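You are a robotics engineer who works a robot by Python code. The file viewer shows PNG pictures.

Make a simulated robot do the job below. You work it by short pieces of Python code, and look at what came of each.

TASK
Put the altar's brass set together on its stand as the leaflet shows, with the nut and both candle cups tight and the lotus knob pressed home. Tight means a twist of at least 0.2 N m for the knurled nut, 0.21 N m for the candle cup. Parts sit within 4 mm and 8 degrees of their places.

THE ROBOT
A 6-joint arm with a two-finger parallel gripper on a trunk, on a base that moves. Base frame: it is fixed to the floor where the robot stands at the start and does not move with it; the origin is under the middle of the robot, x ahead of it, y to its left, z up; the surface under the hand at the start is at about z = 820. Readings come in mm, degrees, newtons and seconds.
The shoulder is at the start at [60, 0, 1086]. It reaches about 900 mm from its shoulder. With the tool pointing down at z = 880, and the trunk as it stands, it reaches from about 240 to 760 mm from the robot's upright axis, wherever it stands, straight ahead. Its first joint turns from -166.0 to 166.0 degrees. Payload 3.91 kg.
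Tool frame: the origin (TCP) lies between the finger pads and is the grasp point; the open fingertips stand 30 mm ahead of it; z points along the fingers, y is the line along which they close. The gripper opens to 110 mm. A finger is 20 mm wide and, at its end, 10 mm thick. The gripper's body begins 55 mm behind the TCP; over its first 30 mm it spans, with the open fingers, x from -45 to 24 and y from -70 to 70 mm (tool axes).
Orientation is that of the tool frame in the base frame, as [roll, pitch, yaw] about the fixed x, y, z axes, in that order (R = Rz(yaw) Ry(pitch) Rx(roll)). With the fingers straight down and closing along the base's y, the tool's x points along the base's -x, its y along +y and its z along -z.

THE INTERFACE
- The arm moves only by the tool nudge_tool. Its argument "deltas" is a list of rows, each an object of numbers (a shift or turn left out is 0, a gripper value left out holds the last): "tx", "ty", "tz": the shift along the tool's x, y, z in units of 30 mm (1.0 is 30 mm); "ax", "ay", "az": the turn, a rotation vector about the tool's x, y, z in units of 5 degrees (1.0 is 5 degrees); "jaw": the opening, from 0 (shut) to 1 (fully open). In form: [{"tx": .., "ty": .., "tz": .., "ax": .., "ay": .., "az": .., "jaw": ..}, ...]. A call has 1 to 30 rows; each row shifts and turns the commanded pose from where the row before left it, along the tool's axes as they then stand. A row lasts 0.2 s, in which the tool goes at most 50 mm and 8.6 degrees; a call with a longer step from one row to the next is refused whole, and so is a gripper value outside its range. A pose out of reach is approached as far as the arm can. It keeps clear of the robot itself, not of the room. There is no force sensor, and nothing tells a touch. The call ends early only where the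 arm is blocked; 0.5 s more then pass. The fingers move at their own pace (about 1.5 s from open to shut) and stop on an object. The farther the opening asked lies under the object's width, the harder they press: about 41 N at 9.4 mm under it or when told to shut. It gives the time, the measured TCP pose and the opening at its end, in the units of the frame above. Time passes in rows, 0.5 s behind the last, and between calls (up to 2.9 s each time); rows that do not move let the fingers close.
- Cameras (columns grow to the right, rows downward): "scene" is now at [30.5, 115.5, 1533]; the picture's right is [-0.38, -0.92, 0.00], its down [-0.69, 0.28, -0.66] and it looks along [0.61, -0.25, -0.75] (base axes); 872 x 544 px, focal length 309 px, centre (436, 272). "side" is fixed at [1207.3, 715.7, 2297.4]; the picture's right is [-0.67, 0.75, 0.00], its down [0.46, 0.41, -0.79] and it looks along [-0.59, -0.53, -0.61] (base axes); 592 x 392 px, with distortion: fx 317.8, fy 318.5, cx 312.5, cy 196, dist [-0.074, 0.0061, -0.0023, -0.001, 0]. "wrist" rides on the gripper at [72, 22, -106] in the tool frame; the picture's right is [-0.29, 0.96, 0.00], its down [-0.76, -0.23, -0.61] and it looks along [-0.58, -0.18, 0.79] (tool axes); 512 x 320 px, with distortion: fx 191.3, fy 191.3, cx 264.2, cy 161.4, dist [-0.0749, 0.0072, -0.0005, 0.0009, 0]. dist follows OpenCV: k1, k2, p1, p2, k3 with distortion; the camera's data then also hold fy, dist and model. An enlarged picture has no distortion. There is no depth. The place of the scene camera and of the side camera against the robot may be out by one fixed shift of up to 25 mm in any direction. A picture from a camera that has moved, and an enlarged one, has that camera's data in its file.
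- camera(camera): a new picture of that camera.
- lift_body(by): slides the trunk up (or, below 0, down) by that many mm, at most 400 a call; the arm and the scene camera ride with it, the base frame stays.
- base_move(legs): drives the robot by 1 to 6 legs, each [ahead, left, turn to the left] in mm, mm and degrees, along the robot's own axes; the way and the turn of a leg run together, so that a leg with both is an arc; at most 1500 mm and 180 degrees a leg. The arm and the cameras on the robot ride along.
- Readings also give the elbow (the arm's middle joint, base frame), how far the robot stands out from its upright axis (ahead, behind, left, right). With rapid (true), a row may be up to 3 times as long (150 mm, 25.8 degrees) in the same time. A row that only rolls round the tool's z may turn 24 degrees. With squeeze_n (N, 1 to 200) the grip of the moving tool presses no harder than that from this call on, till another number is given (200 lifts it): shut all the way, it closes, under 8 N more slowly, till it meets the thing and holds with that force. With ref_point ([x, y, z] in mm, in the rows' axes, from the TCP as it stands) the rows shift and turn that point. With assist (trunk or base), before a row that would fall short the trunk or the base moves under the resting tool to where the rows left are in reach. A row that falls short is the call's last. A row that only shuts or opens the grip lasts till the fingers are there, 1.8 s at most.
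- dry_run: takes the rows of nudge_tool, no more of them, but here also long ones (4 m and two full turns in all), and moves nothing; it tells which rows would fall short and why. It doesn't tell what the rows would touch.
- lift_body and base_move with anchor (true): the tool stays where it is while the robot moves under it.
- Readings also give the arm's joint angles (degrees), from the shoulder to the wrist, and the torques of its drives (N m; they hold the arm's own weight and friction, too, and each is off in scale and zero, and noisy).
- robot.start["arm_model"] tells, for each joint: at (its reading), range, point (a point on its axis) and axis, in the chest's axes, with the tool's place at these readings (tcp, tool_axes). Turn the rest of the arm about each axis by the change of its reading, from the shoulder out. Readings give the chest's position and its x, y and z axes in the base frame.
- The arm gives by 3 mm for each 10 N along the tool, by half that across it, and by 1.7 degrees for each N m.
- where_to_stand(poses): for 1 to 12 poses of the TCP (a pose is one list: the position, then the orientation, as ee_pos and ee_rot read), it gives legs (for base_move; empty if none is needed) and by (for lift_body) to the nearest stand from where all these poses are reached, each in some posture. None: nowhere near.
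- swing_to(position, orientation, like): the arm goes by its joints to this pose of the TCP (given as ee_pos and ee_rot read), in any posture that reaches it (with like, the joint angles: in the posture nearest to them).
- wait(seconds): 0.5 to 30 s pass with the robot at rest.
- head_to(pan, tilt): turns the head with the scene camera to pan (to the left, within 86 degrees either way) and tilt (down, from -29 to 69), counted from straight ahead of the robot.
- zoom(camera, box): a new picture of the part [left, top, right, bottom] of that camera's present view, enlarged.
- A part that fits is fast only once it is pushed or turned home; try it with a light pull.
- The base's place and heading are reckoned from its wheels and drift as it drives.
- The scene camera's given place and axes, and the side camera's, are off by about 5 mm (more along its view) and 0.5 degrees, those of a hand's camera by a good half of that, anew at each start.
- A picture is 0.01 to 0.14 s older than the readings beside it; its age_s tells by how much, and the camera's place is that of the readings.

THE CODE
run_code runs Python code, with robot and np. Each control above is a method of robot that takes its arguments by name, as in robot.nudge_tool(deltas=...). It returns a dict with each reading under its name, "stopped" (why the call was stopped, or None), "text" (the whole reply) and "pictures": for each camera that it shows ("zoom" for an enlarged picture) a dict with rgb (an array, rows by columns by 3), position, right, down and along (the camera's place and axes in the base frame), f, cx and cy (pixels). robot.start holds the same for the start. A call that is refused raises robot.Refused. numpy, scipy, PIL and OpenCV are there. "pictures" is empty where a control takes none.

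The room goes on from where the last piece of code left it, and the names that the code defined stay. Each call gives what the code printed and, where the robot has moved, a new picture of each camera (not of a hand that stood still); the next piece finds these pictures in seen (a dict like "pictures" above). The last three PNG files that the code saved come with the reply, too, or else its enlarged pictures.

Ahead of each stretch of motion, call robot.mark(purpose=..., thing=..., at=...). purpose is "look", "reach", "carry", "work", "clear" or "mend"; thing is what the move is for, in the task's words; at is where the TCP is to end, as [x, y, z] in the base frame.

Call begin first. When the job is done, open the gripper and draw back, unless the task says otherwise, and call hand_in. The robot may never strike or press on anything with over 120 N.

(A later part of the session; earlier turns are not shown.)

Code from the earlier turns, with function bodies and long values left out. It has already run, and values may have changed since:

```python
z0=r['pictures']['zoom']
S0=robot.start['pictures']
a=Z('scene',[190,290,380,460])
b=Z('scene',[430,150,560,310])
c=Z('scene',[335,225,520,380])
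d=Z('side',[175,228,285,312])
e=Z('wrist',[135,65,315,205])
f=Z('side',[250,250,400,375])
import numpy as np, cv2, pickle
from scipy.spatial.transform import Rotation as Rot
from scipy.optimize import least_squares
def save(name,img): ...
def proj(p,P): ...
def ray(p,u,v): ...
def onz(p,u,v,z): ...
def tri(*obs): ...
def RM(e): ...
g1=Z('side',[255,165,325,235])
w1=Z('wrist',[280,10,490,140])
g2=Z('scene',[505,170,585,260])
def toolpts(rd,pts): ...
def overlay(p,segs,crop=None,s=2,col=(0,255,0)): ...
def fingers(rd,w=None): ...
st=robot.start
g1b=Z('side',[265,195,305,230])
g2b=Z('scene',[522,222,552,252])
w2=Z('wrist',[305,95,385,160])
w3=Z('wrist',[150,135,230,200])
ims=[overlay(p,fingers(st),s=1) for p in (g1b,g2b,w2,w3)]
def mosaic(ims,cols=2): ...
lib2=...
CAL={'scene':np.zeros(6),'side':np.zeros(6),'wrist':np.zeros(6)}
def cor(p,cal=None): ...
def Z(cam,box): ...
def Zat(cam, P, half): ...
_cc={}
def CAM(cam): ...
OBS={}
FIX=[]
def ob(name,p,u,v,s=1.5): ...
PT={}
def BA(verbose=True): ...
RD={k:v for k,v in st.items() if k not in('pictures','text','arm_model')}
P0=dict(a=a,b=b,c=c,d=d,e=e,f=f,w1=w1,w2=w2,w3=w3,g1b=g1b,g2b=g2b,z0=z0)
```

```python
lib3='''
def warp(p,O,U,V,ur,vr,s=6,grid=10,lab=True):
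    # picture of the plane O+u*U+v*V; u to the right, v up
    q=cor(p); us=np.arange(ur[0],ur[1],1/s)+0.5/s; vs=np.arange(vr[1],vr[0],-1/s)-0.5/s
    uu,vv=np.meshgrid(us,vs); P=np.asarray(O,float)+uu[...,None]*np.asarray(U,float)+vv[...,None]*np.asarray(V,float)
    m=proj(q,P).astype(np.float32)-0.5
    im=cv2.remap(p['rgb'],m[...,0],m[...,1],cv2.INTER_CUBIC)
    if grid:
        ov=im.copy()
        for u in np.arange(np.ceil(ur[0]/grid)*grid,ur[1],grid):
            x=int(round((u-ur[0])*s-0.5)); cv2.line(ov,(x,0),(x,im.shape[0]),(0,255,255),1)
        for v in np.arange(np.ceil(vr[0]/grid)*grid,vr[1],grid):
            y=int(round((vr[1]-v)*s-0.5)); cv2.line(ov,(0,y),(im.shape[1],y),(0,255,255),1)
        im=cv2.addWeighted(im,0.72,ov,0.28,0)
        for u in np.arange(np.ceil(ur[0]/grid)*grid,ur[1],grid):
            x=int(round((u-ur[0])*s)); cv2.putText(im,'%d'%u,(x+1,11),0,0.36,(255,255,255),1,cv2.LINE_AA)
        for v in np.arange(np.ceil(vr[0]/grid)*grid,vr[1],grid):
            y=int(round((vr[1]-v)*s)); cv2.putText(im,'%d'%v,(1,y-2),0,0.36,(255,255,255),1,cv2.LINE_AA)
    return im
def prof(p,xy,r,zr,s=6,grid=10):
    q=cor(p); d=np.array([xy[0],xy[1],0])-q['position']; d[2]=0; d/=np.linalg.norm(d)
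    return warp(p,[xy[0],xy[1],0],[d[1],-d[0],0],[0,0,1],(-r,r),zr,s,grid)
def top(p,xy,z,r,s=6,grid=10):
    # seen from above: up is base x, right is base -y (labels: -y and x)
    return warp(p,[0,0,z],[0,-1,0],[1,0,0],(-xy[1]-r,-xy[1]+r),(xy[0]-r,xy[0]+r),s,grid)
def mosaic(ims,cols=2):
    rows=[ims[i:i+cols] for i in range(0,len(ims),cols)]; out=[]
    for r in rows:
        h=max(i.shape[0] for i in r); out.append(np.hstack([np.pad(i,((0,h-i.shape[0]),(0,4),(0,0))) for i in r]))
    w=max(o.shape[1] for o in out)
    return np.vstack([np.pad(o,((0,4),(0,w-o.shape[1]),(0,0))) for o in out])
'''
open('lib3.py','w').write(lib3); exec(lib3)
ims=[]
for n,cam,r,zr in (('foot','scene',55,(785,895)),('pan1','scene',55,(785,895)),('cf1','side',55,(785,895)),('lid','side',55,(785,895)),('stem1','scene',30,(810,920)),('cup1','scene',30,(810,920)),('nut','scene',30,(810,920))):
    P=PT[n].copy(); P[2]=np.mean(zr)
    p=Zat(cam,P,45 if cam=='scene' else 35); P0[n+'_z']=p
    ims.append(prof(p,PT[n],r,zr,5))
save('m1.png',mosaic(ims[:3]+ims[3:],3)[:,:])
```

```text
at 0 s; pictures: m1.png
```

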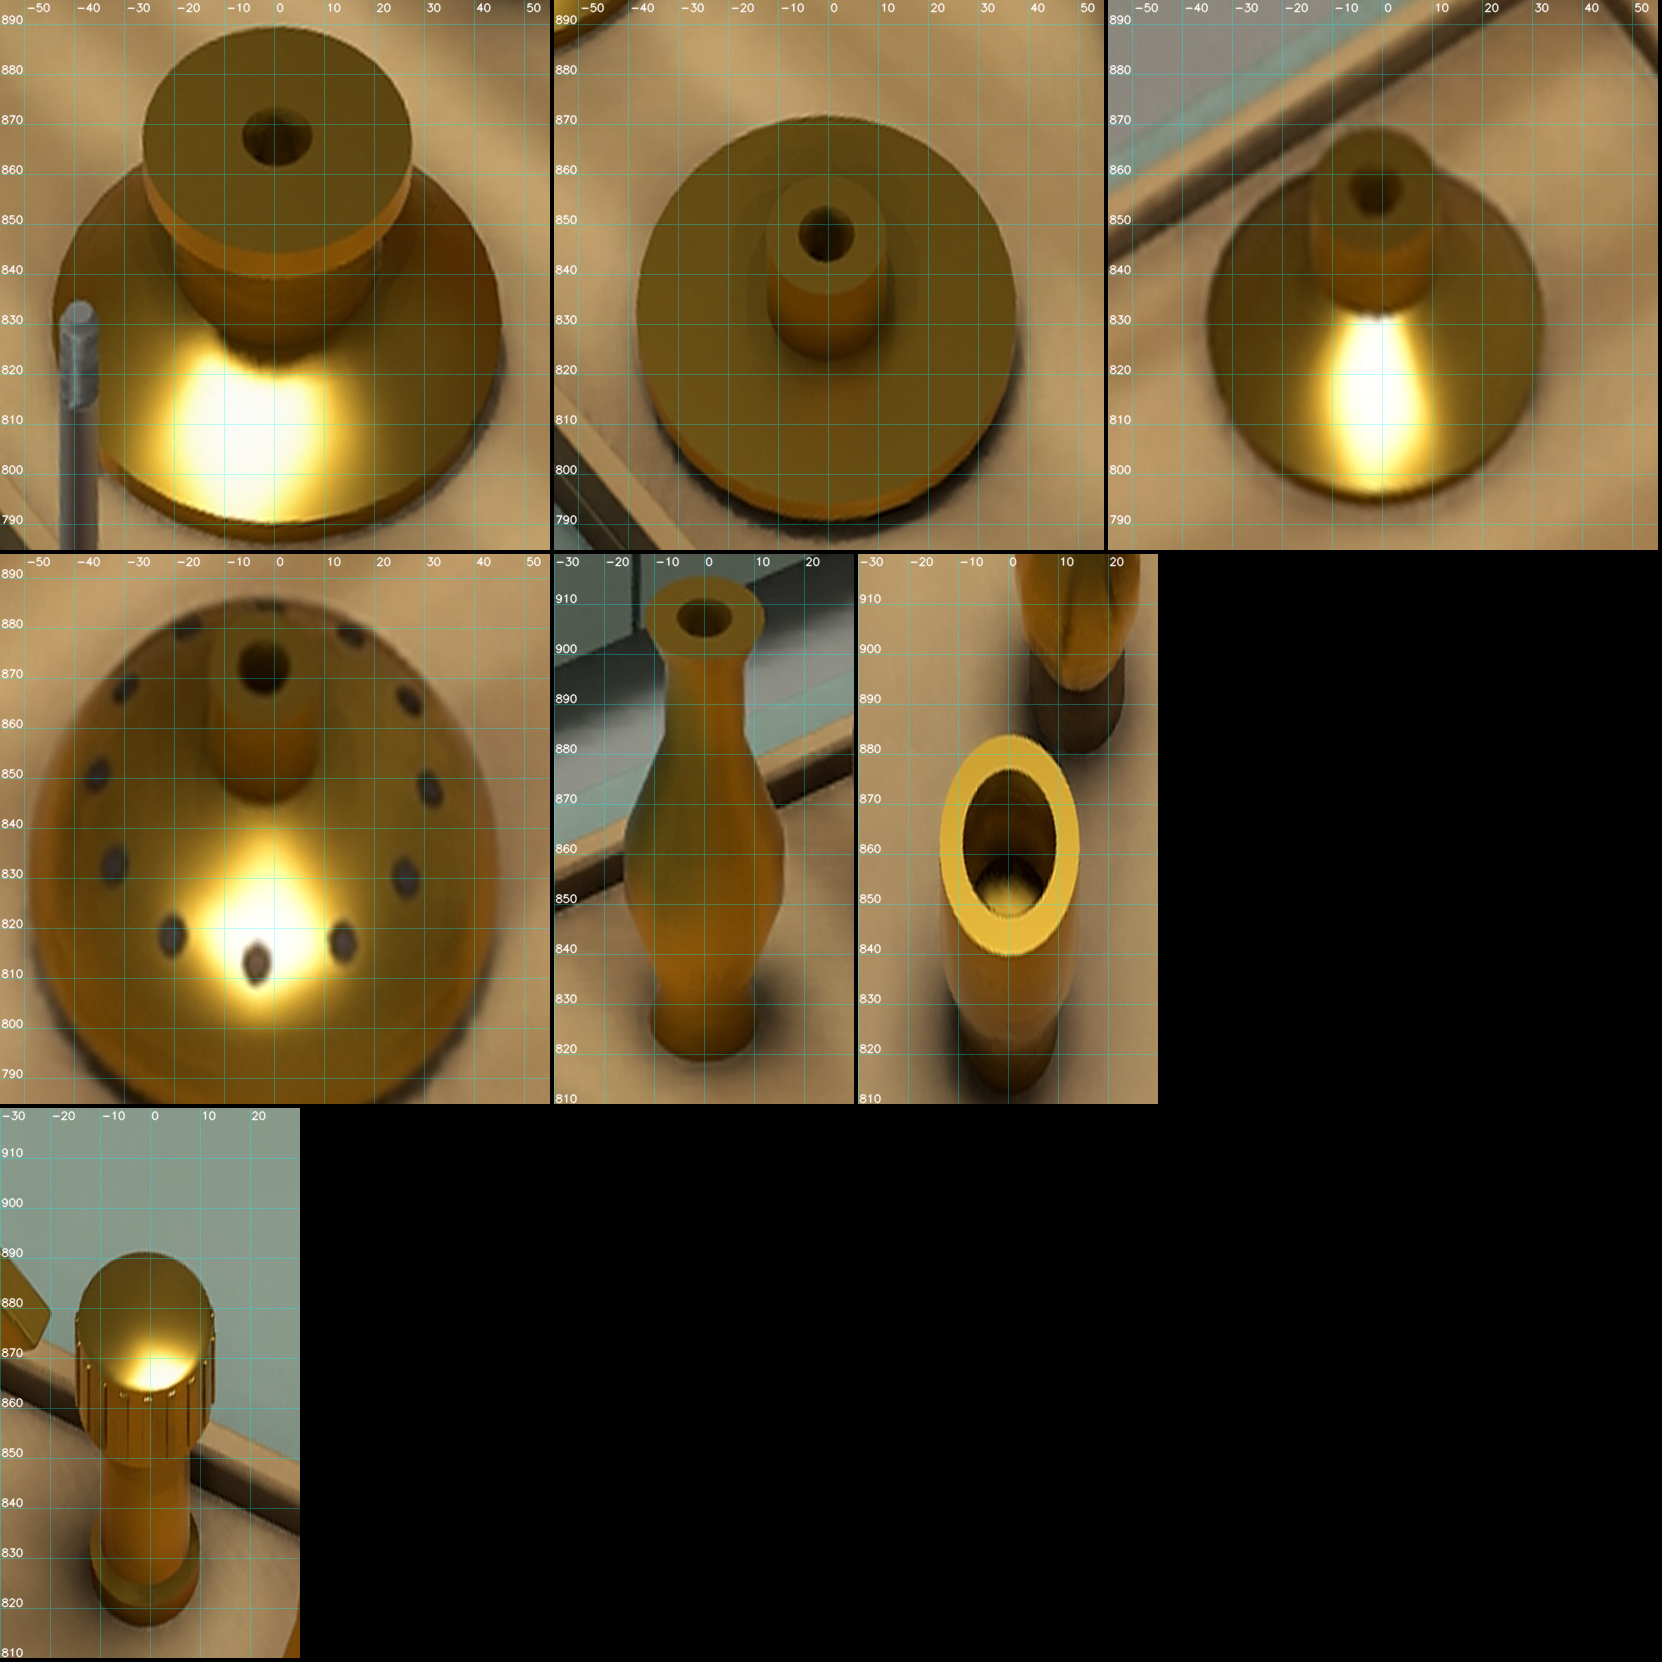

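```python
lib4='''
from scipy.ndimage import map_coordinates, gaussian_filter1d
def fitc(p,P,r,dr=2.0,pol=0,arc=(0,360),n=120,it=3,N=None):
    # circle of about radius r round P (level, or normal N); pol=+1: brighter outside
    q=cor(p); c=np.array(P,float); im=p['rgb'].astype(np.float32)
    N=np.array([0,0,1.]) if N is None else np.asarray(N,float)/np.linalg.norm(N)
    E1=np.array([1.,0,0])-N*N[0]; E1/=np.linalg.norm(E1); E2=np.cross(N,E1)
    an=np.radians(np.linspace(arc[0],arc[1],n,endpoint=False)); D2=np.stack([np.cos(an),np.sin(an)],1); D=D2[:,:1]*E1+D2[:,1:]*E2
    for k in range(it):
        w=dr if k==0 else max(dr/2,0.8); ts=np.arange(-w,w+1e-6,0.05)
        m=proj(q,c+(r+ts)[None,:,None]*D[:,None,:])-0.5
        v=np.stack([map_coordinates(im[...,j],[m[...,1],m[...,0]],order=1,mode='nearest') for j in range(3)],-1)
        v=gaussian_filter1d(v,1.0,axis=0,mode='nearest'); g=gaussian_filter1d(v,4,axis=1,order=1,mode='nearest')
        sc=np.linalg.norm(g,axis=2)
        if pol: sc=sc*(np.sign(g.sum(2))==pol)
        j=sc.argmax(1); pts=(r+ts[j])[:,None]*D2
        s=least_squares(lambda x:np.linalg.norm(pts-x[:2],axis=1)-x[2],[0,0,r],loss='cauchy',f_scale=0.15)
        c=c+s.x[0]*E1+s.x[1]*E2; r=s.x[2]
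    return dict(c=c,r=round(float(r),2),good=round(float(np.mean(np.abs(s.fun)<0.25)),2),uv=proj(q,c))
def circ(c,r,n=60):
    a=np.linspace(0,2*np.pi,n); return np.asarray(c,float)+r*np.stack([np.cos(a),np.sin(a),0*a],1)
def overlay(p,segs,s=1,col=(0,255,0)):
    im=cv2.resize(p['rgb'],None,fx=s,fy=s,interpolation=cv2.INTER_CUBIC).copy(); q=cor(p)
    for sg in segs:
        m=proj(q,sg)*s
        cv2.polylines(im,[np.round((m-0.5)*16).astype(np.int32)],False,col,1,cv2.LINE_AA,4)
    return im
def ORI(yaw=0,tilt=0):
    # yaw: turn about the upright from the start's orientation; tilt>0: the fingers point away from the camera's side (camera goes low)
    R0=np.diag([-1.,1,-1]); return Rot.from_euler('z',yaw,degrees=True).as_matrix()@Rot.from_euler('y',-tilt,degrees=True).as_matrix()@R0
def W(p,R=None,jaw=None,v=200,b=30): return dict(p=np.array(p,float),R=R,jaw=jaw,v=v,b=b)
def plan(wps,acc=600,wmax=40):
    P=[CMD['p']];Rs=[CMD['R']];J=[CMD['jaw']];V=[0];B=[0]
    for w in wps:
        P.append(w['p']);Rs.append(Rs[-1] if w['R'] is None else w['R']);J.append(J[-1] if w['jaw'] is None else w['jaw']);V.append(w['v']);B.append(w['b'])
    n=len(P)-1; rv=[Rot.from_matrix(Rs[i].T@Rs[i+1]).as_rotvec() for i in range(n)]
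    L=[max(np.linalg.norm(P[i+1]-P[i]),np.degrees(np.linalg.norm(rv[i]))*2,1e-6) for i in range(n)]
    # progress of each leg along one path parameter, with overlapped (blended) corners
    S=np.concatenate([[0],np.cumsum(L)]); ss=np.linspace(0,S[-1],max(int(S[-1]*4),50))
    def ramp(x,b): return np.maximum(x,0) if b<1e-6 else np.where(x<=-b,0,np.where(x>=b,x,(x+b)**2/(4*b)))
    bb=[0]+[min(B[i],L[i-1]*(0.5 if i>1 else 0.9),L[i]*(0.5 if i<n-1 else 0.9)) for i in range(1,n)]+[0]
    U=np.stack([(ramp(ss-S[i],bb[i])-ramp(ss-S[i+1],bb[i+1]))/L[i] for i in range(n)],1)
    pos=P[0]+U@np.diff(np.array(P),axis=0); jaw=J[0]+U@np.diff(J)
    R=Rot.from_matrix(np.repeat(Rs[0][None],len(ss),0))
    for i in range(n): R=R*Rot.from_rotvec(U[:,i:i+1]*rv[i])
    dp=np.linalg.norm(np.diff(pos,axis=0),axis=1); da=np.degrees((R[:-1].inv()*R[1:]).magnitude()); ds=np.diff(ss)
    seg=np.clip(np.searchsorted(S,ss[1:]-1e-9),1,n); vm=np.array(V,float)[seg]
    sp=np.minimum(vm*ds/np.maximum(dp,1e-9),wmax*ds/np.maximum(da,1e-9)); sp=np.minimum(sp,260)
    v=np.concatenate([[0],sp]); v[-1]=0
    for i in range(1,len(v)): v[i]=min(v[i],np.sqrt(v[i-1]**2+2*acc*ds[i-1]))
    for i in range(len(v)-2,-1,-1): v[i]=min(v[i],np.sqrt(v[i+1]**2+2*acc*ds[i]))
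    t=np.concatenate([[0],np.cumsum(2*ds/(v[1:]+v[:-1]))]); m=max(1,int(np.ceil(t[-1]/0.2)))
    idx=[min(np.searchsorted(t,t[-1]*k/m-1e-9),len(t)-1) for k in range(1,m+1)]; idx[-1]=len(t)-1
    return [(pos[i],R[i].as_matrix(),jaw[i]) for i in idx]
def torows(poses,start=None):
    p,R=(CMD['p'],CMD['R']) if start is None else start; rows=[]
    for q,Q,j in poses:
        t=R.T@(q-p)/30; a=np.degrees(Rot.from_matrix(R.T@Q).as_rotvec())/5
        rows.append(dict(tx=float(t[0]),ty=float(t[1]),tz=float(t[2]),ax=float(a[0]),ay=float(a[1]),az=float(a[2]),jaw=float(np.clip(j/110,0,1)))); p,R=q,Q
    return rows
LOG=[]
def upd(r):
    RD.clear(); RD.update({k:v for k,v in r.items() if k not in('pictures','text')})
    for k,p in r['pictures'].items(): p['cam']=k; p['rd']=dict(RD); _cc[(k,RD['time_s'])]=p
    e=np.array(r['ee_pos'])-CMD['p']; a=np.degrees(Rot.from_matrix(RM(r['ee_rot'])@CMD['R'].T).as_rotvec())
    LOG.append((dict(RD),dict(CMD)))
    print('t',r['time_s'],'pos',r['ee_pos'],'err',e,a,'w',r['width'],'q',r['joint angles'],'tq',r['joint torques'],'cz',r['chest position'][2],'STOP: '+str(r['stopped']) if r['stopped'] else '')
def run(poses,**kw):
    for k in range(0,len(poses),30):
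        ch=poses[k:k+30]; r=robot.nudge_tool(deltas=torows(ch),**kw)
        CMD.update(p=ch[-1][0],R=ch[-1][1],jaw=ch[-1][2]); upd(r)
        if r['stopped']: print(r['text']); raise RuntimeError('stopped')
    return r
def dry(poses):
    r=robot.dry_run(deltas=torows(poses[:30] if len(poses)<=30 else poses[::-1][::int(np.ceil(len(poses)/30))][::-1])); print(len(poses),'rows;',r['text']); return r
def go(*wps,**kw): return run(plan(list(wps)),**kw)
def grip(w,**kw): return run([(CMD['p'],CMD['R'],w)],**kw)
def mark(purpose,thing,at): robot.mark(purpose=purpose,thing=thing,at=[round(float(x),1) for x in at])
'''
open('lib4.py','w').write(lib4); exec(lib4)
CMD=dict(p=np.array(st['ee_pos'],float),R=RM(st['ee_rot']),jaw=110)
print(fitc(P0['foot_z'],PT['foot'],27),fitc(P0['foot_z'],PT['foot'],7))
ps=plan([W([658,-325,960],ORI(-10,0),75),W([658,-325,882])]); dry(ps)
ps=plan([W([630,-320,960],ORI(-20,12),75),W([652,-323,882])]); dry(ps)
print(onz(cor(S0['scene']|{'cam':'scene'}),186,485,820),onz(cor(S0['scene']|{'cam':'scene'}),510,333,820))
```

```text
{'c': array([ 657.8 , -325.33,  867.65]), 'r': 26.9, 'good': 1.0, 'uv': array([447.25, 208.53])} {'c': array([ 657.8 , -325.31,  867.65]), 'r': 7.02, 'good': 0.97, 'uv': array([447.2 , 208.56])}
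13 rows; every row is in reach
13 rows; every row is in reach
[281.33 504.64 820.  ] [ 325.61 -223.05  820.  ]
at 0 s; pictures: scene, wrist, side
```

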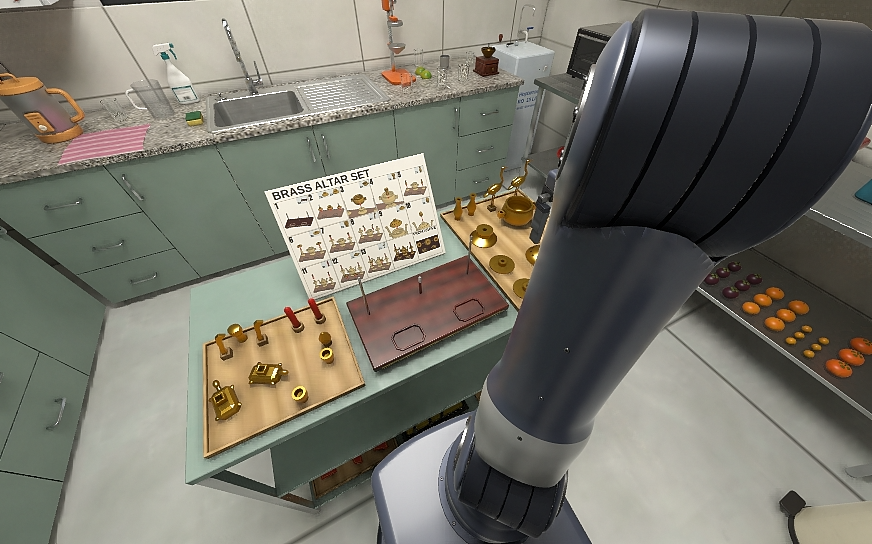

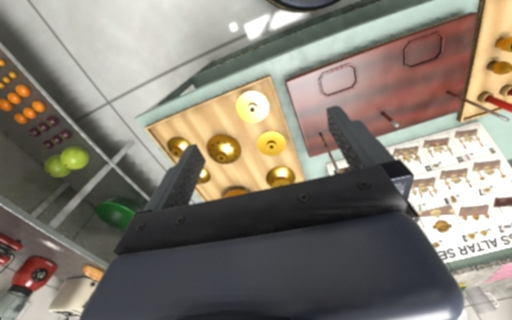

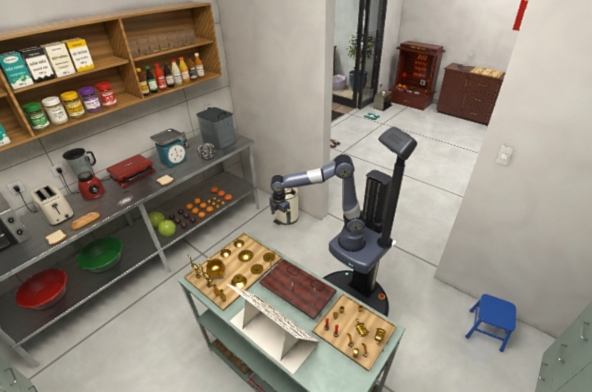

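```python
def see(name,cam,r,P=None,half=None,dr=2.0,pol=0,add=True,arc=(0,360),mingood=0.6):
    P=PT[name] if P is None else np.array(P,float)
    p=Zat(cam,P,half or {'scene':60,'side':45,'wrist':42}[cam]); o=fitc(p,P,r,dr,pol,arc); ok=o['good']>=mingood
    print(name,cam,o['c'],'r',o['r'],'good',o['good'],'' if ok else 'BAD')
    if add and ok: ob(name,p,*o['uv'],0.5)
    o['p']=p; return o
def crop(o,s=2,h=70):
    im=overlay(o['p'],[circ(o['c'],o['r'])],s); u,v=(o['uv']*s).astype(int); h*=s
    im=np.pad(im,((h,h),(h,h),(0,0))); return im[v:v+2*h,u:u+2*h]
ims=[]
for n,r,cams in (('foot',27,'scene side'),('pan1',5.5,'scene side wrist'),('pan2',5.5,'side wrist'),('lid',5,'side wrist'),('cf1',5.5,'side wrist'),('stem1',5.5,'scene side'),('stem2',5.5,'scene side'),('cup1',9.5,'scene side'),('cup2',9.5,'scene side')):
    OBS[n]=[]
    for cam in cams.split():
        o=see(n,cam,r,dr=3,pol=0 if n=='foot' else 1,mingood=0.4); ims.append(crop(o,2,45))
save('m1.png',mosaic(ims,7))
BA()
```

```text
foot scene [ 657.71 -325.29  867.65] r 26.9 good 1.0 
foot side [ 658.76 -324.45  867.65] r 26.79 good 0.78 
pan1 scene [ 530.82 -319.08  848.42] r 5.5 good 1.0 
pan1 side [ 533.06 -318.25  848.42] r 5.36 good 0.72 
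pan1 wrist [ 531.74 -319.77  848.42] r 5.33 good 1.0 
pan2 side [ 425.01 -332.99  848.52] r 5.35 good 0.66 
pan2 wrist [ 423.88 -334.81  848.52] r 5.34 good 1.0 
lid side [ 514.33 -442.61  875.99] r 5.08 good 0.88 
lid wrist [ 511.4  -444.33  875.99] r 5.15 good 1.0 
cf1 side [ 475.67 -558.67  858.44] r 5.27 good 0.55 
cf1 wrist [ 473.74 -559.51  858.44] r 5.36 good 0.96 
stem1 scene [ 782.34 -291.08  909.52] r 5.51 good 0.98 
stem1 side [ 786.24 -290.57  909.52] r 5.36 good 0.99 
stem2 scene [ 786.27 -345.86  909.39] r 5.48 good 0.91 
stem2 side [ 790.13 -345.56  909.39] r 5.34 good 0.85 
cup1 scene [424.23 212.94 861.18] r 9.37 good 0.98 
cup1 side [424.1  213.35 861.18] r 9.23 good 0.99 
cup2 scene [355.3  280.47 862.33] r 9.38 good 1.0 
cup2 side [356.37 281.18 862.33] r 9.22 good 0.83 
rodR_top [ 523.58 -196.04  994.28] sc -0.2,0.2 | si -0.5,-0.6
rodC_top [510.96 -51.34 915.64] sc -0.0,0.2 | si -1.3,-0.5 | wr 0.2,0.1
rodL_top [497.05  93.48 994.31] sc -0.0,0.0 | si -0.3,-0.2
pan1 [ 532.41 -320.02  846.82] sc 0.0,-0.0 | si 0.0,0.0 | wr 0.0,0.0
foot [ 658.59 -325.55  867.11] sc -0.0,0.0 | si -0.1,-0.1
pan2 [ 424.18 -335.05  846.75] si -0.1,-0.0 | wr 0.0,-0.0
lid [ 512.94 -445.87  872.79] si -0.0,-0.0 | wr 0.0,-0.0
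cf1 [ 474.56 -561.6   855.72] si 0.1,0.1 | wr -0.0,0.0
stem1 [ 785.59 -292.6   907.27] sc 0.0,-0.0 | si 0.0,0.0
stem2 [ 789.53 -347.57  907.17] sc 0.0,-0.0 | si 0.0,0.1
cup1 [424.17 212.59 861.61] sc -0.0,0.0 | si -0.1,-0.0
cup2 [355.78 280.21 861.79] sc 0.0,-0.0 | si 0.1,0.0
nut [563.81 400.01 876.96] sc 0.0,-0.0 | si 0.2,0.0
beak1 [ 787.63 -471.29  983.85] sc 0.4,-0.3 | si 0.4,0.7
beak2 [ 794.77 -570.46  983.65] sc -0.2,0.1 | si -0.1,-0.3
rodL_bot [497.15  94.35 853.14] sc 0.0,-0.3 | si -0.4,0.6 | wr 0.0,-0.6
rodC_bot [509.85 -51.13 854.59] sc 0.3,-0.6 | si 2.0,1.6 | wr -0.1,-0.5
rodR_bot [ 523.87 -197.33  853.26] sc 0.3,0.2 | si 0.2,0.2 | wr 0.1,0.1
leafTL [ 772.74  242.29 1084.68] sc 0.1,-0.1 | si 0.3,0.2
leafTR [ 798.85 -177.43 1084.54] sc -0.2,0.2 | si -0.2,-0.3
leafBL [624.12 229.99 824.49] sc -0.6,0.5 | si -3.0,-1.1
fix scene [-0.   -0.02]
fix side [ 0.71 -0.43]
fix wrist [-0.04 -0.15]
fix wrist [0.07 0.08]
{'scene': array([ -7.3 ,  -8.  , -19.76,  -0.03,   0.17,   0.24]), 'side': array([ -6.22,  -9.13, -18.13,  -0.09,  -0.02,  -0.02]), 'wrist': array([ 1.27, -2.51, -3.43,  0.11,  0.11, -0.3 ])}
sd [2.45 3.03 3.21 0.23 0.22 0.21 5.98 6.16 7.15 0.19 0.18 0.23 0.85 0.86
 1.16 0.23 0.22 0.2 ] pt [1.83 1.66 2.16]
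at 0 s; pictures: m1.png
```

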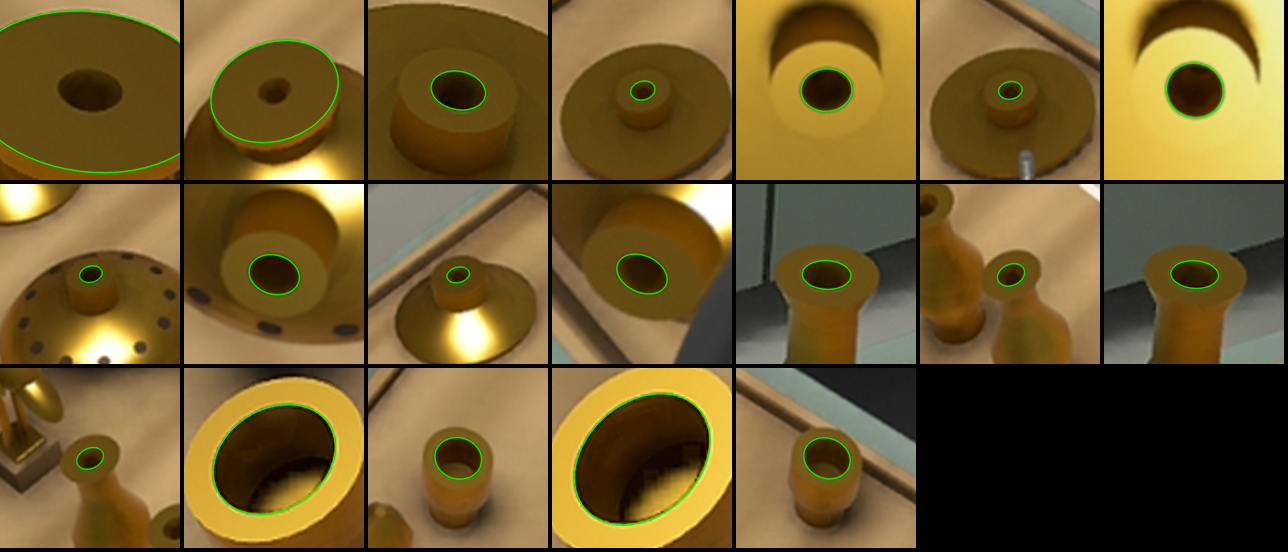

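```python
ims=[]
for n in ('rodL_top','rodC_top','rodR_top'):
    for cam in ('scene','side'):
        p=Zat(cam,PT[n],40); P0[n+cam]=p; ims.append(prof(p,PT[n],12,(PT[n][2]-30,PT[n][2]+10),10,5))
save('m1.png',mosaic(ims,6))
P0['cr_sc']=Zat('scene',[775,-480,910],50); P0['cr_si']=Zat('side',[775,-490,905],32)
P0['bowl_sc']=Zat('scene',[670,-480,870],45); P0['bowl_si']=Zat('side',[670,-480,870],32)
save('m2.png',mosaic([P0['cr_sc']['rgb'],cv2.resize(P0['cr_si']['rgb'],None,fx=1.4,fy=1.4),P0['bowl_sc']['rgb'],cv2.resize(P0['bowl_si']['rgb'],None,fx=1.4,fy=1.4)]))
```

```text
at 0 s; pictures: m1.png, m2.png
```

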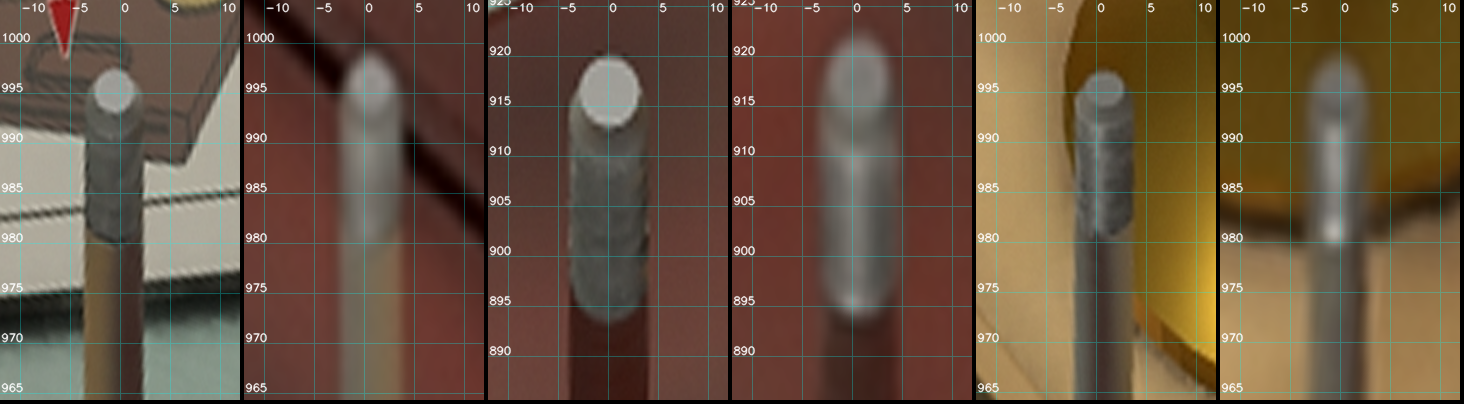

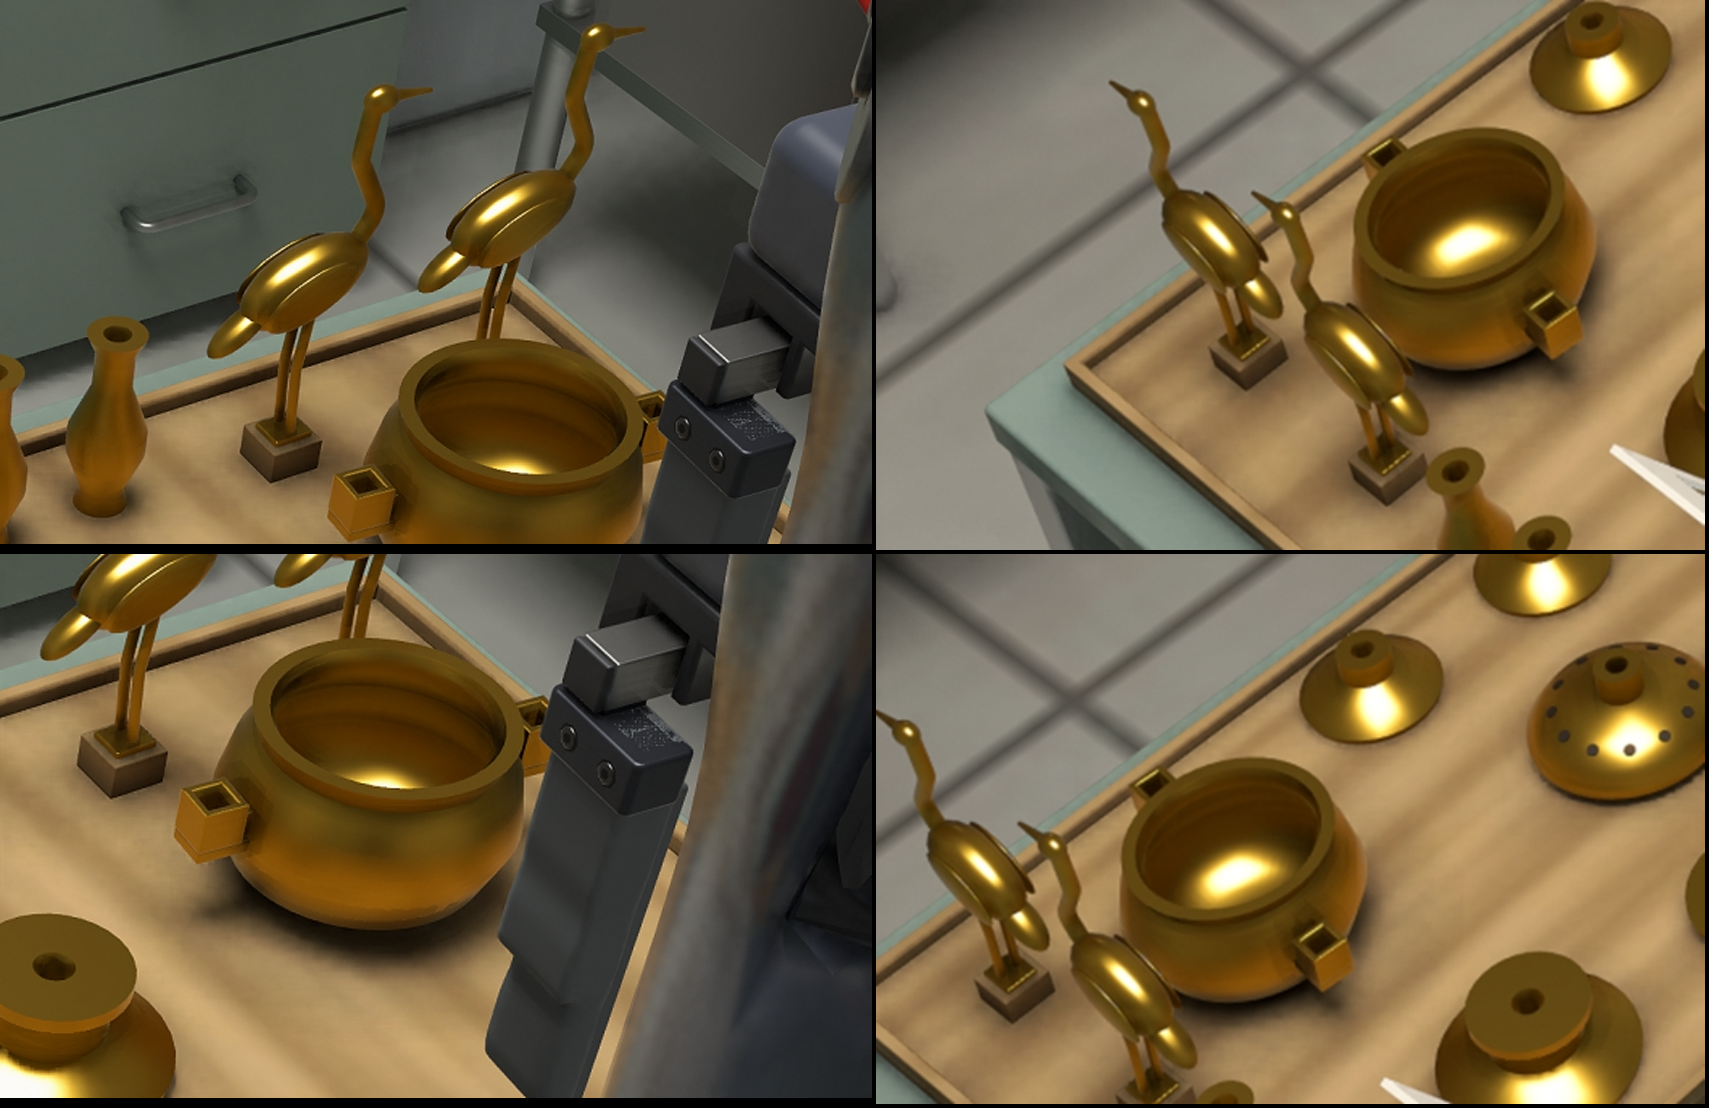

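```python
def pick(name,p,X,s=1.0): ob(name,p,*proj(cor(p),X),s)
def profpt(p,xy,u,z):
    q=cor(p); d=np.array([xy[0],xy[1],0])-q['position']; d[2]=0; d/=np.linalg.norm(d)
    return np.array([xy[0]+u*d[1],xy[1]-u*d[0],z])
for n,cam,u,z in (('rodL_top','scene',-0.6,995.3),('rodL_top','side',0.7,996.2),('rodC_top','scene',0.1,916.4),('rodC_top','side',0.6,917.9),('rodR_top','scene',0.7,995.3),('rodR_top','side',-0.3,996.0)):
    if cam=='scene': OBS[n]=[]
    pick(n,P0[n+cam],profpt(P0[n+cam],PT[n],u,z),0.7)
see('rodC_top','wrist',3,P=[511,-51.3,916.6],dr=1.5,pol=-1)
BA(False); print({k:PT[k] for k in ('rodL_top','rodC_top','rodR_top','foot')})
mark('reach','censer foot',[658.6,-325.6,882])
go(W([560,-312,1085],None,None,b=60),W([658.6,-325.6,935],ORI(-10,0),76))
```

```text
rodC_top wrist [510.4  -52.28 916.6 ] r 3.03 good 0.99 
{'scene': array([ -7.27,  -9.39, -20.99,   0.02,   0.1 ,   0.26]), 'side': array([ -5.86, -10.46, -20.94,  -0.05,   0.01,   0.01]), 'wrist': array([ 1.11, -2.54, -3.74,  0.08,  0.17, -0.27])}
sd [2.42 2.78 2.84 0.22 0.21 0.19 5.93 5.85 6.71 0.18 0.18 0.22 0.85 0.85
 1.14 0.22 0.22 0.18] pt [1.3  1.12 1.46]
{'rodL_top': array([496.78,  93.35, 995.62]), 'rodC_top': array([510.54, -51.79, 917.06]), 'rodR_top': array([ 523.47, -197.05,  995.04]), 'foot': array([ 658.48, -325.32,  867.57])}
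t 3.8 pos [660.0, -325.8, 936.6] err [ 1.4 -0.2  1.6] [-0.08  0.12 -0.1 ] w 75.9 q [28.5, 77.2, 0.0, 17.0, -0.2, 85.9, -18.4] tq [0.02, -26.12, -0.31, -7.81, -0.05, 0.27, 0.04] cz 1086.0
at 4 s; pictures: scene, wrist, side, 064_zoom.png
```

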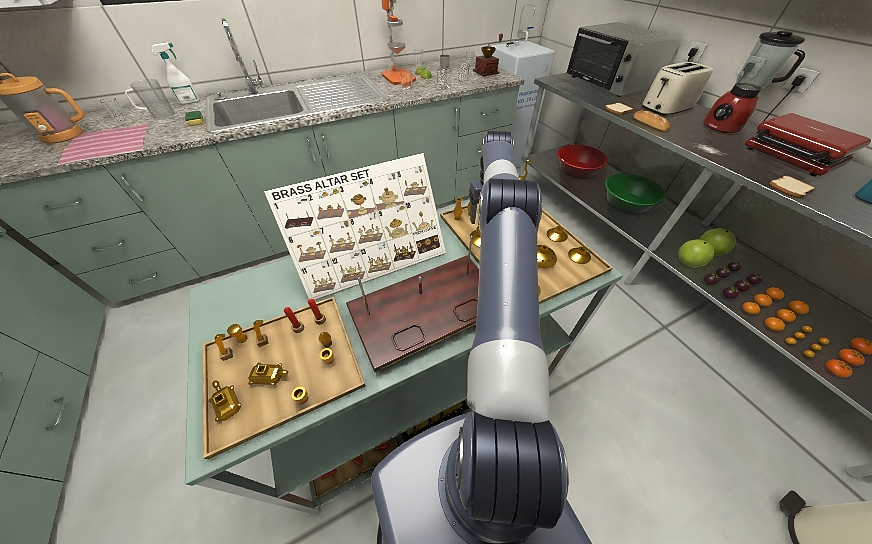

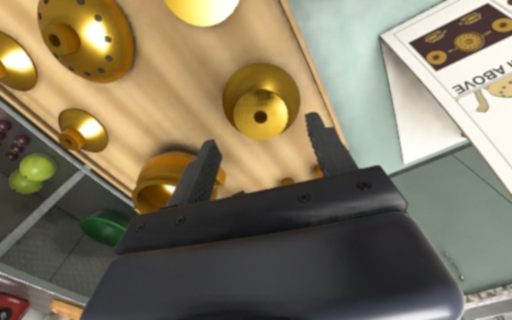

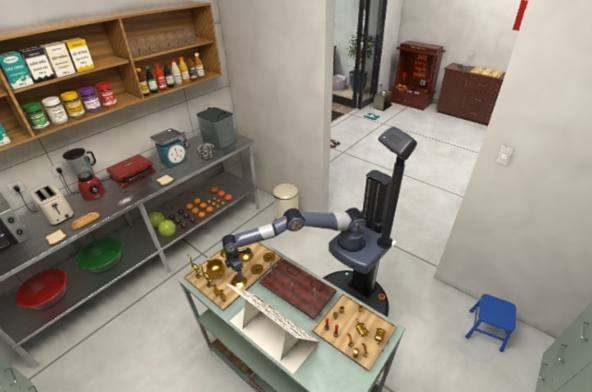

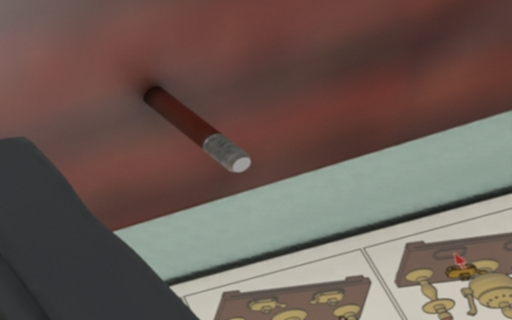

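```python
def camtool(p):
    rd=p['rd']; R=RM(rd['ee_rot']); return R.T@(p['position']-rd['ee_pos']), R.T@p['along'],R.T@p['right']
print(camtool(CAM('wrist')), camtool(dict(S0['wrist'],rd=st)))
print(CAM('scene')['position'],CAM('scene')['along'],RD['chest position'],RD['robot x, y, heading'])
ims=[]
cf2=onz(cor(P0['bowl_si']),(1361-876)/1.4,(650-554)/1.4,856); PT['cf2']=cf2; print(cf2)
o=fitc(P0['bowl_si'],cf2,5.5,2,1); ob('cf2',P0['bowl_si'],*o['uv'],0.5)
for n,r,cam in (('foot',7,'wrist'),('lid',5,'wrist'),('cf2',5.5,'wrist'),('cf2',5.5,'scene'),('cf1',5.5,'scene'),('lid',5,'scene')):
    o=see(n,cam,r,dr=3,pol=1); ims.append(crop(o,2,60))
save('m1.png',mosaic(ims,7))
BA()
```

```text
(array([  73.  ,   23.72, -105.61]), array([-0.58, -0.18,  0.8 ]), array([-0.29,  0.96,  0.  ])) (array([  71.36,   23.52, -106.7 ]), array([-0.58, -0.18,  0.79]), array([-0.29,  0.96,  0.  ]))
[  31.9  115.1 1533. ] [ 0.61 -0.25 -0.75] [0.9, -0.4, 1086.0] [-0.5, 4.7, -0.1]
[ 579.71 -557.63  856.  ]
foot wrist [ 657.71 -325.7   867.57] r 6.96 good 1.0 
lid wrist [ 513.69 -444.89  873.25] r 5.25 good 0.87 
cf2 wrist [ 579.48 -556.42  856.  ] r 5.03 good 0.63 
cf2 scene [ 580.31 -557.61  856.  ] r 5.51 good 0.88 
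cf1 scene [ 474.36 -561.21  856.27] r 5.49 good 0.93 
lid scene [ 512.76 -445.4   873.25] r 5.32 good 1.0 
rodR_top [ 523.26 -197.36  994.39] sc -0.0,0.0 | si -0.0,-0.0
rodC_top [510.26 -52.04 916.46] sc 0.0,0.0 | si -0.2,0.1 | wr 0.1,-0.0
rodL_top [496.65  93.15 995.25] sc -0.0,0.0 | si -0.0,-0.0
pan1 [ 531.98 -320.23  846.34] sc -0.0,0.0 | si 0.1,-0.0 | wr -0.1,0.1
foot [ 658.06 -325.89  866.4 ] sc -0.0,0.0 | si -0.1,-0.1 | wr 0.0,0.0
pan2 [ 423.74 -335.22  846.16] si 0.1,0.0 | wr -0.0,0.0
lid [ 512.49 -446.29  871.97] si -0.2,0.1 | wr 0.0,-0.1 | wr 0.0,-0.1 | sc 0.0,-0.1
cf1 [ 473.85 -562.11  855.04] si -0.1,-0.1 | wr 0.0,-0.0 | sc -0.0,0.0
stem1 [ 784.98 -293.05  906.37] sc 0.0,-0.0 | si 0.0,0.0
stem2 [ 788.88 -347.94  906.25] sc 0.0,-0.0 | si 0.1,0.1
cup1 [424.37 211.68 861.12] sc -0.0,0.0 | si -0.2,-0.0
cup2 [356.09 279.29 861.34] sc 0.0,-0.0 | si 0.1,0.0
nut [564.02 398.92 876.42] sc 0.0,-0.0 | si 0.2,0.0
beak1 [ 786.97 -471.52  982.79] sc 0.4,-0.3 | si 0.4,0.7
beak2 [ 794.04 -570.54  982.56] sc -0.1,0.1 | si -0.1,-0.2
rodL_bot [496.63  93.75 853.57] sc -0.2,-0.3 | si 0.1,-0.2 | wr -0.3,-0.6
rodC_bot [509.32 -51.49 854.75] sc 0.1,-0.6 | si 2.4,1.1 | wr -0.4,-0.5
rodR_bot [ 523.42 -197.45  853.06] sc 0.0,0.3 | si 0.4,0.0 | wr -0.0,0.2
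leafTL [ 772.93  241.14 1083.68] sc 0.0,-0.0 | si 0.2,0.1
leafTR [ 798.54 -178.13 1083.38] sc -0.2,0.2 | si -0.3,-0.4
leafBL [624.06 229.01 823.93] sc -0.6,0.5 | si -3.0,-1.0
cf2 [ 578.95 -557.51  855.62] si 0.1,0.0 | wr -0.0,0.1 | sc 0.0,0.0
fix scene [-0.22 -0.22]
fix side [ 1.01 -0.95]
fix wrist [-0.25 -0.19]
fix wrist [0.2  0.08]
{'scene': array([ -6.16,  -9.22, -20.35,  -0.1 ,   0.16,   0.27]), 'side': array([ -4.76, -10.83, -21.66,  -0.02,   0.04,  -0.03]), 'wrist': array([ 1.47, -2.12, -3.83,  0.23,  0.05, -0.26])}
sd [1.87 1.89 1.84 0.13 0.13 0.17 5.58 4.49 3.82 0.17 0.16 0.12 0.58 0.56
 1.08 0.08 0.09 0.16] pt [0.79 0.72 1.1 ]
at 4 s; pictures: m1.png
```

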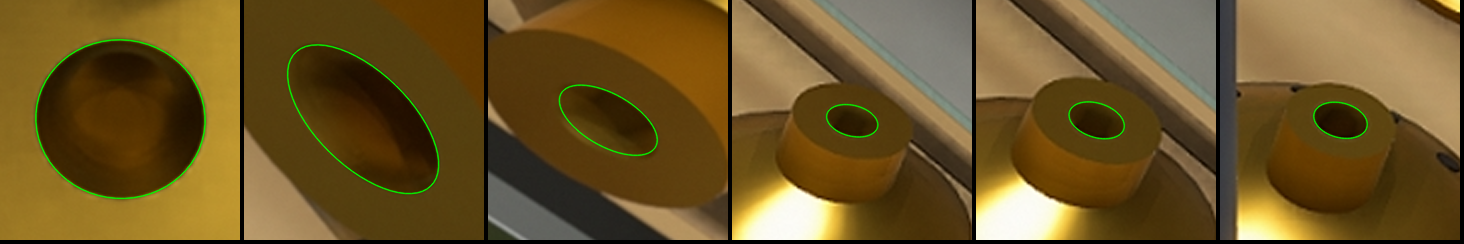

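```python
lib5='''
MT=[]
def camR(p):
    R=np.stack([p['right'],p['down'],p['along']],1); U,_,V=np.linalg.svd(R); return U@V
def addmount(p):
    rd=p['rd']; R=RM(rd['ee_rot']); MT.append((R.T@(p['position']-rd['ee_pos']),R.T@camR(p)))
def TP(p=None):
    # tool pose from the wrist camera's pose (less noisy than one reading)
    p=CAM('wrist') if p is None else p
    t=np.mean([m[0] for m in MT],0); Rm=Rot.from_matrix(np.array([m[1] for m in MT])).mean().as_matrix()
    R=camR(p)@Rm.T; return p['position']-R@t,R
def run(poses,sync=True,**kw):
    for k in range(0,len(poses),30):
        ch=poses[k:k+30]; r=robot.nudge_tool(deltas=torows(ch),**kw)
        CMD.update(p=ch[-1][0],R=ch[-1][1],jaw=ch[-1][2]); upd(r)
        if r['stopped']: print(r['text']); raise RuntimeError('stopped')
    if sync: SYNC()
    return r
def SYNC():
    p,R=TP(); CMD.update(p=p,R=R)
def upd(r):
    RD.clear(); RD.update({k:v for k,v in r.items() if k not in('pictures','text')})
    for k,p in r['pictures'].items(): p['cam']=k; p['rd']=dict(RD); _cc[(k,RD['time_s'])]=p
    addmount(CAM('wrist')); p,R=TP()
    e=p-CMD['p']; a=np.degrees(Rot.from_matrix(R@CMD['R'].T).as_rotvec())
    LOG.append((dict(RD),dict(CMD),p,R))
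    print('t',r['time_s'],'pos',p,'err',e,a,'w',r['width'],'q',r['joint angles'],'tq',r['joint torques'],'cz',r['chest position'][2],'STOP: '+str(r['stopped']) if r['stopped'] else '')
def grip(w,**kw): return run([(CMD['p'],CMD['R'],w)],sync=False,**kw)
def intool(X,p=None):
    t,R=TP(p); return R.T@(np.asarray(X,float)-t)
def inbase(x):
    t,R=TP(); return t+R@np.asarray(x,float)
'''
open('lib5.py','w').write(lib5); exec(lib5)
addmount(dict(S0['wrist'],rd=st)); addmount(CAM('wrist')); SYNC(); print(CMD)
F=PT['foot']
go(W([F[0],F[1],883],ORI(-10,0),70,v=120))
grip(43)
o=see('foot','wrist',7,add=False,pol=1); print(intool(o['c']))
```

```text
{'p': array([ 659.14, -325.49,  935.99]), 'R': array([[-0.98,  0.17, -0.  ],
       [ 0.17,  0.98, -0.  ],
       [ 0.  , -0.  , -1.  ]]), 'jaw': np.float64(76.0)}
t 5.0 pos [ 657.03 -327.12  884.87] err [-1.03 -1.23  1.87] [-0.28 -0.18 -0.04] w 70.3 q [28.6, 80.0, 0.0, 20.2, -0.1, 79.6, -18.5] tq [-0.38, -26.41, -0.57, -7.28, -0.03, 0.09, 0.07] cz 1086.0 
t 5.8 pos [ 657.9  -327.52  883.23] err [ 0.87 -0.4  -1.63] [ 0.46 -0.09 -0.02] w 53.5 q [28.8, 80.1, 0.0, 19.9, 0.4, 79.9, -18.7] tq [0.31, -25.5, -0.38, -7.78, 0.09, 0.28, -0.06] cz 1086.0 
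foot wrist [ 658.34 -328.07  866.4 ] r 6.95 good 0.7 
[-0.47 -0.53 16.83]
at 6 s; pictures: scene, wrist, side, 079_zoom.png
```

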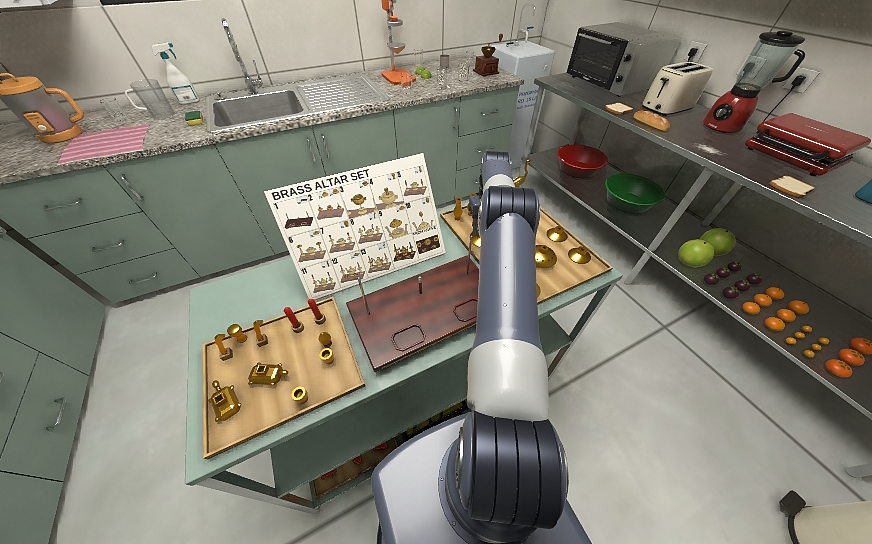

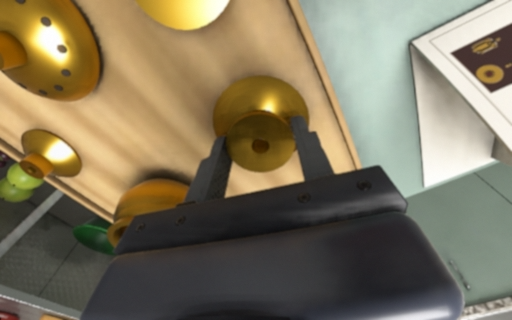

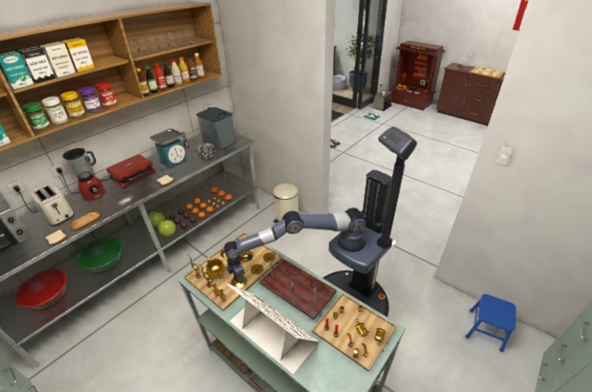

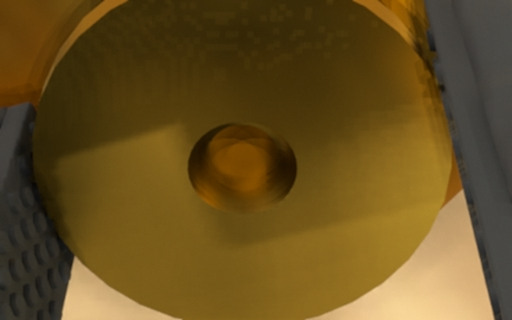

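```python
def T4(p,R):
    T=np.eye(4); T[:3,:3]=R; T[:3,3]=p; return T
lib6='''
def T4(p,R):
    T=np.eye(4); T[:3,:3]=R; T[:3,3]=p; return T
def SYNC():
    # the commanded pose = C0*D; C0 is fitted to all free stops of the chain
    A=[TP(p) for D,p in CH['stops']]; Ds=[D for D,p in CH['stops']]
    T0=T4(*A[-1])@np.linalg.inv(Ds[-1]); pc=A[-1][0]
    def mk(x):
        dR=Rot.from_rotvec(np.radians(x[3:])).as_matrix(); return T4(pc+x[:3]-dR@pc,dR)@T0
    def fun(x):
        C=mk(x); r=[]
        for (p,R),D in zip(A,Ds):
            T=C@D; r+=list((T[:3,3]-p)/0.8)+list(np.degrees(Rot.from_matrix(T[:3,:3]@R.T).as_rotvec())/0.25)
        return r
    s=least_squares(fun,np.zeros(6),loss='soft_l1'); T=mk(s.x)@CH['D']; CH['res']=s.fun.reshape(-1,6)*([-0.8]*3+[-0.25]*3)
    CMD.update(p=T[:3,3].copy(),R=Rot.from_matrix(T[:3,:3]).as_matrix())
def run(poses,sync=True,**kw):
    for k in range(0,len(poses),30):
        ch=poses[k:k+30]; r=robot.nudge_tool(deltas=torows(ch),**kw)
        CH['D']=CH['D']@np.linalg.inv(T4(CMD['p'],CMD['R']))@T4(ch[-1][0],ch[-1][1])
        CMD.update(p=ch[-1][0],R=ch[-1][1],jaw=ch[-1][2]); upd(r)
        if r['stopped']: print(r['text']); raise RuntimeError('stopped')
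    if sync:
        w=CAM('wrist'); CH['stops'].append((CH['D'].copy(),{k:w[k] for k in('position','right','down','along')})); CH['stops']=CH['stops'][-25:]; SYNC()
    return r
def RESET():
    w=CAM('wrist'); CH.update(D=np.eye(4),stops=[(np.eye(4),{k:w[k] for k in('position','right','down','along')})]); SYNC()
'''
open('lib6.py','w').write(lib6); exec(lib6)
wk=sorted([k for k in _cc if k[0]=='wrist'],key=lambda k:k[1]); print(wk)
D1=np.linalg.inv(T4(st['ee_pos'],RM(st['ee_rot'])))@T4(LOG[0][1]['p'],LOG[0][1]['R'])
MTall=list(MT); MT[:]=MTall[:2]; s2=T4(*TP(_cc[wk[1]])); MT[:]=MTall
D2=D1@np.linalg.inv(s2)@T4(LOG[1][1]['p'],LOG[1][1]['R'])
CH=dict(D=D2,stops=[(np.eye(4),_cc[wk[0]]),(D1,_cc[wk[1]]),(D2,_cc[wk[2]]),(D2,_cc[wk[3]])]); SYNC(); print(CH['res'],CMD['p'])
print([m[0] for m in MT])
h=intool(o['c']); RC=PT['rodC_top']; R1=ORI(0,0)
tgt=np.array([RC[0],RC[1],916.5+12+40])-R1@h
mark('carry','censer foot',[tgt[0],tgt[1],853+40+16.8])
p0=CMD['p']
go(W(p0+[-8,4,60],v=150,b=20),W([620,-270,1075],b=50),W([540,-110,1075],R1,b=50),W(tgt+[0,0,40],b=20),W(tgt,v=100))
```

```text
[('wrist', 0.0), ('wrist', 3.8), ('wrist', 5.0), ('wrist', 5.8)]
[[ 0.38  0.06 -0.69  0.09  0.03  0.04]
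 [ 0.2   1.4  -0.4   0.04  0.24  0.01]
 [-1.07 -0.17  1.99 -0.22 -0.01  0.  ]
 [ 0.1  -0.88  0.14  0.21 -0.1  -0.  ]] [ 657.8  -326.65  883.09]
[array([  71.36,   23.52, -106.7 ]), array([  73.  ,   23.72, -105.61]), array([  72.64,   22.22, -107.54]), array([  71.05,   22.27, -105.63])]
t 9.4 pos [510.87 -51.54 986.87] err [ 1.07 -0.02  1.54] [ 0.05  0.14 -0.02] w 53.5 q [6.6, 35.6, 0.0, 87.4, 0.0, 57.3, -6.6] tq [-0.06, -17.47, -0.19, -7.74, -0.08, 0.29, 0.08] cz 1085.5
at 9 s; pictures: scene, wrist, side
```

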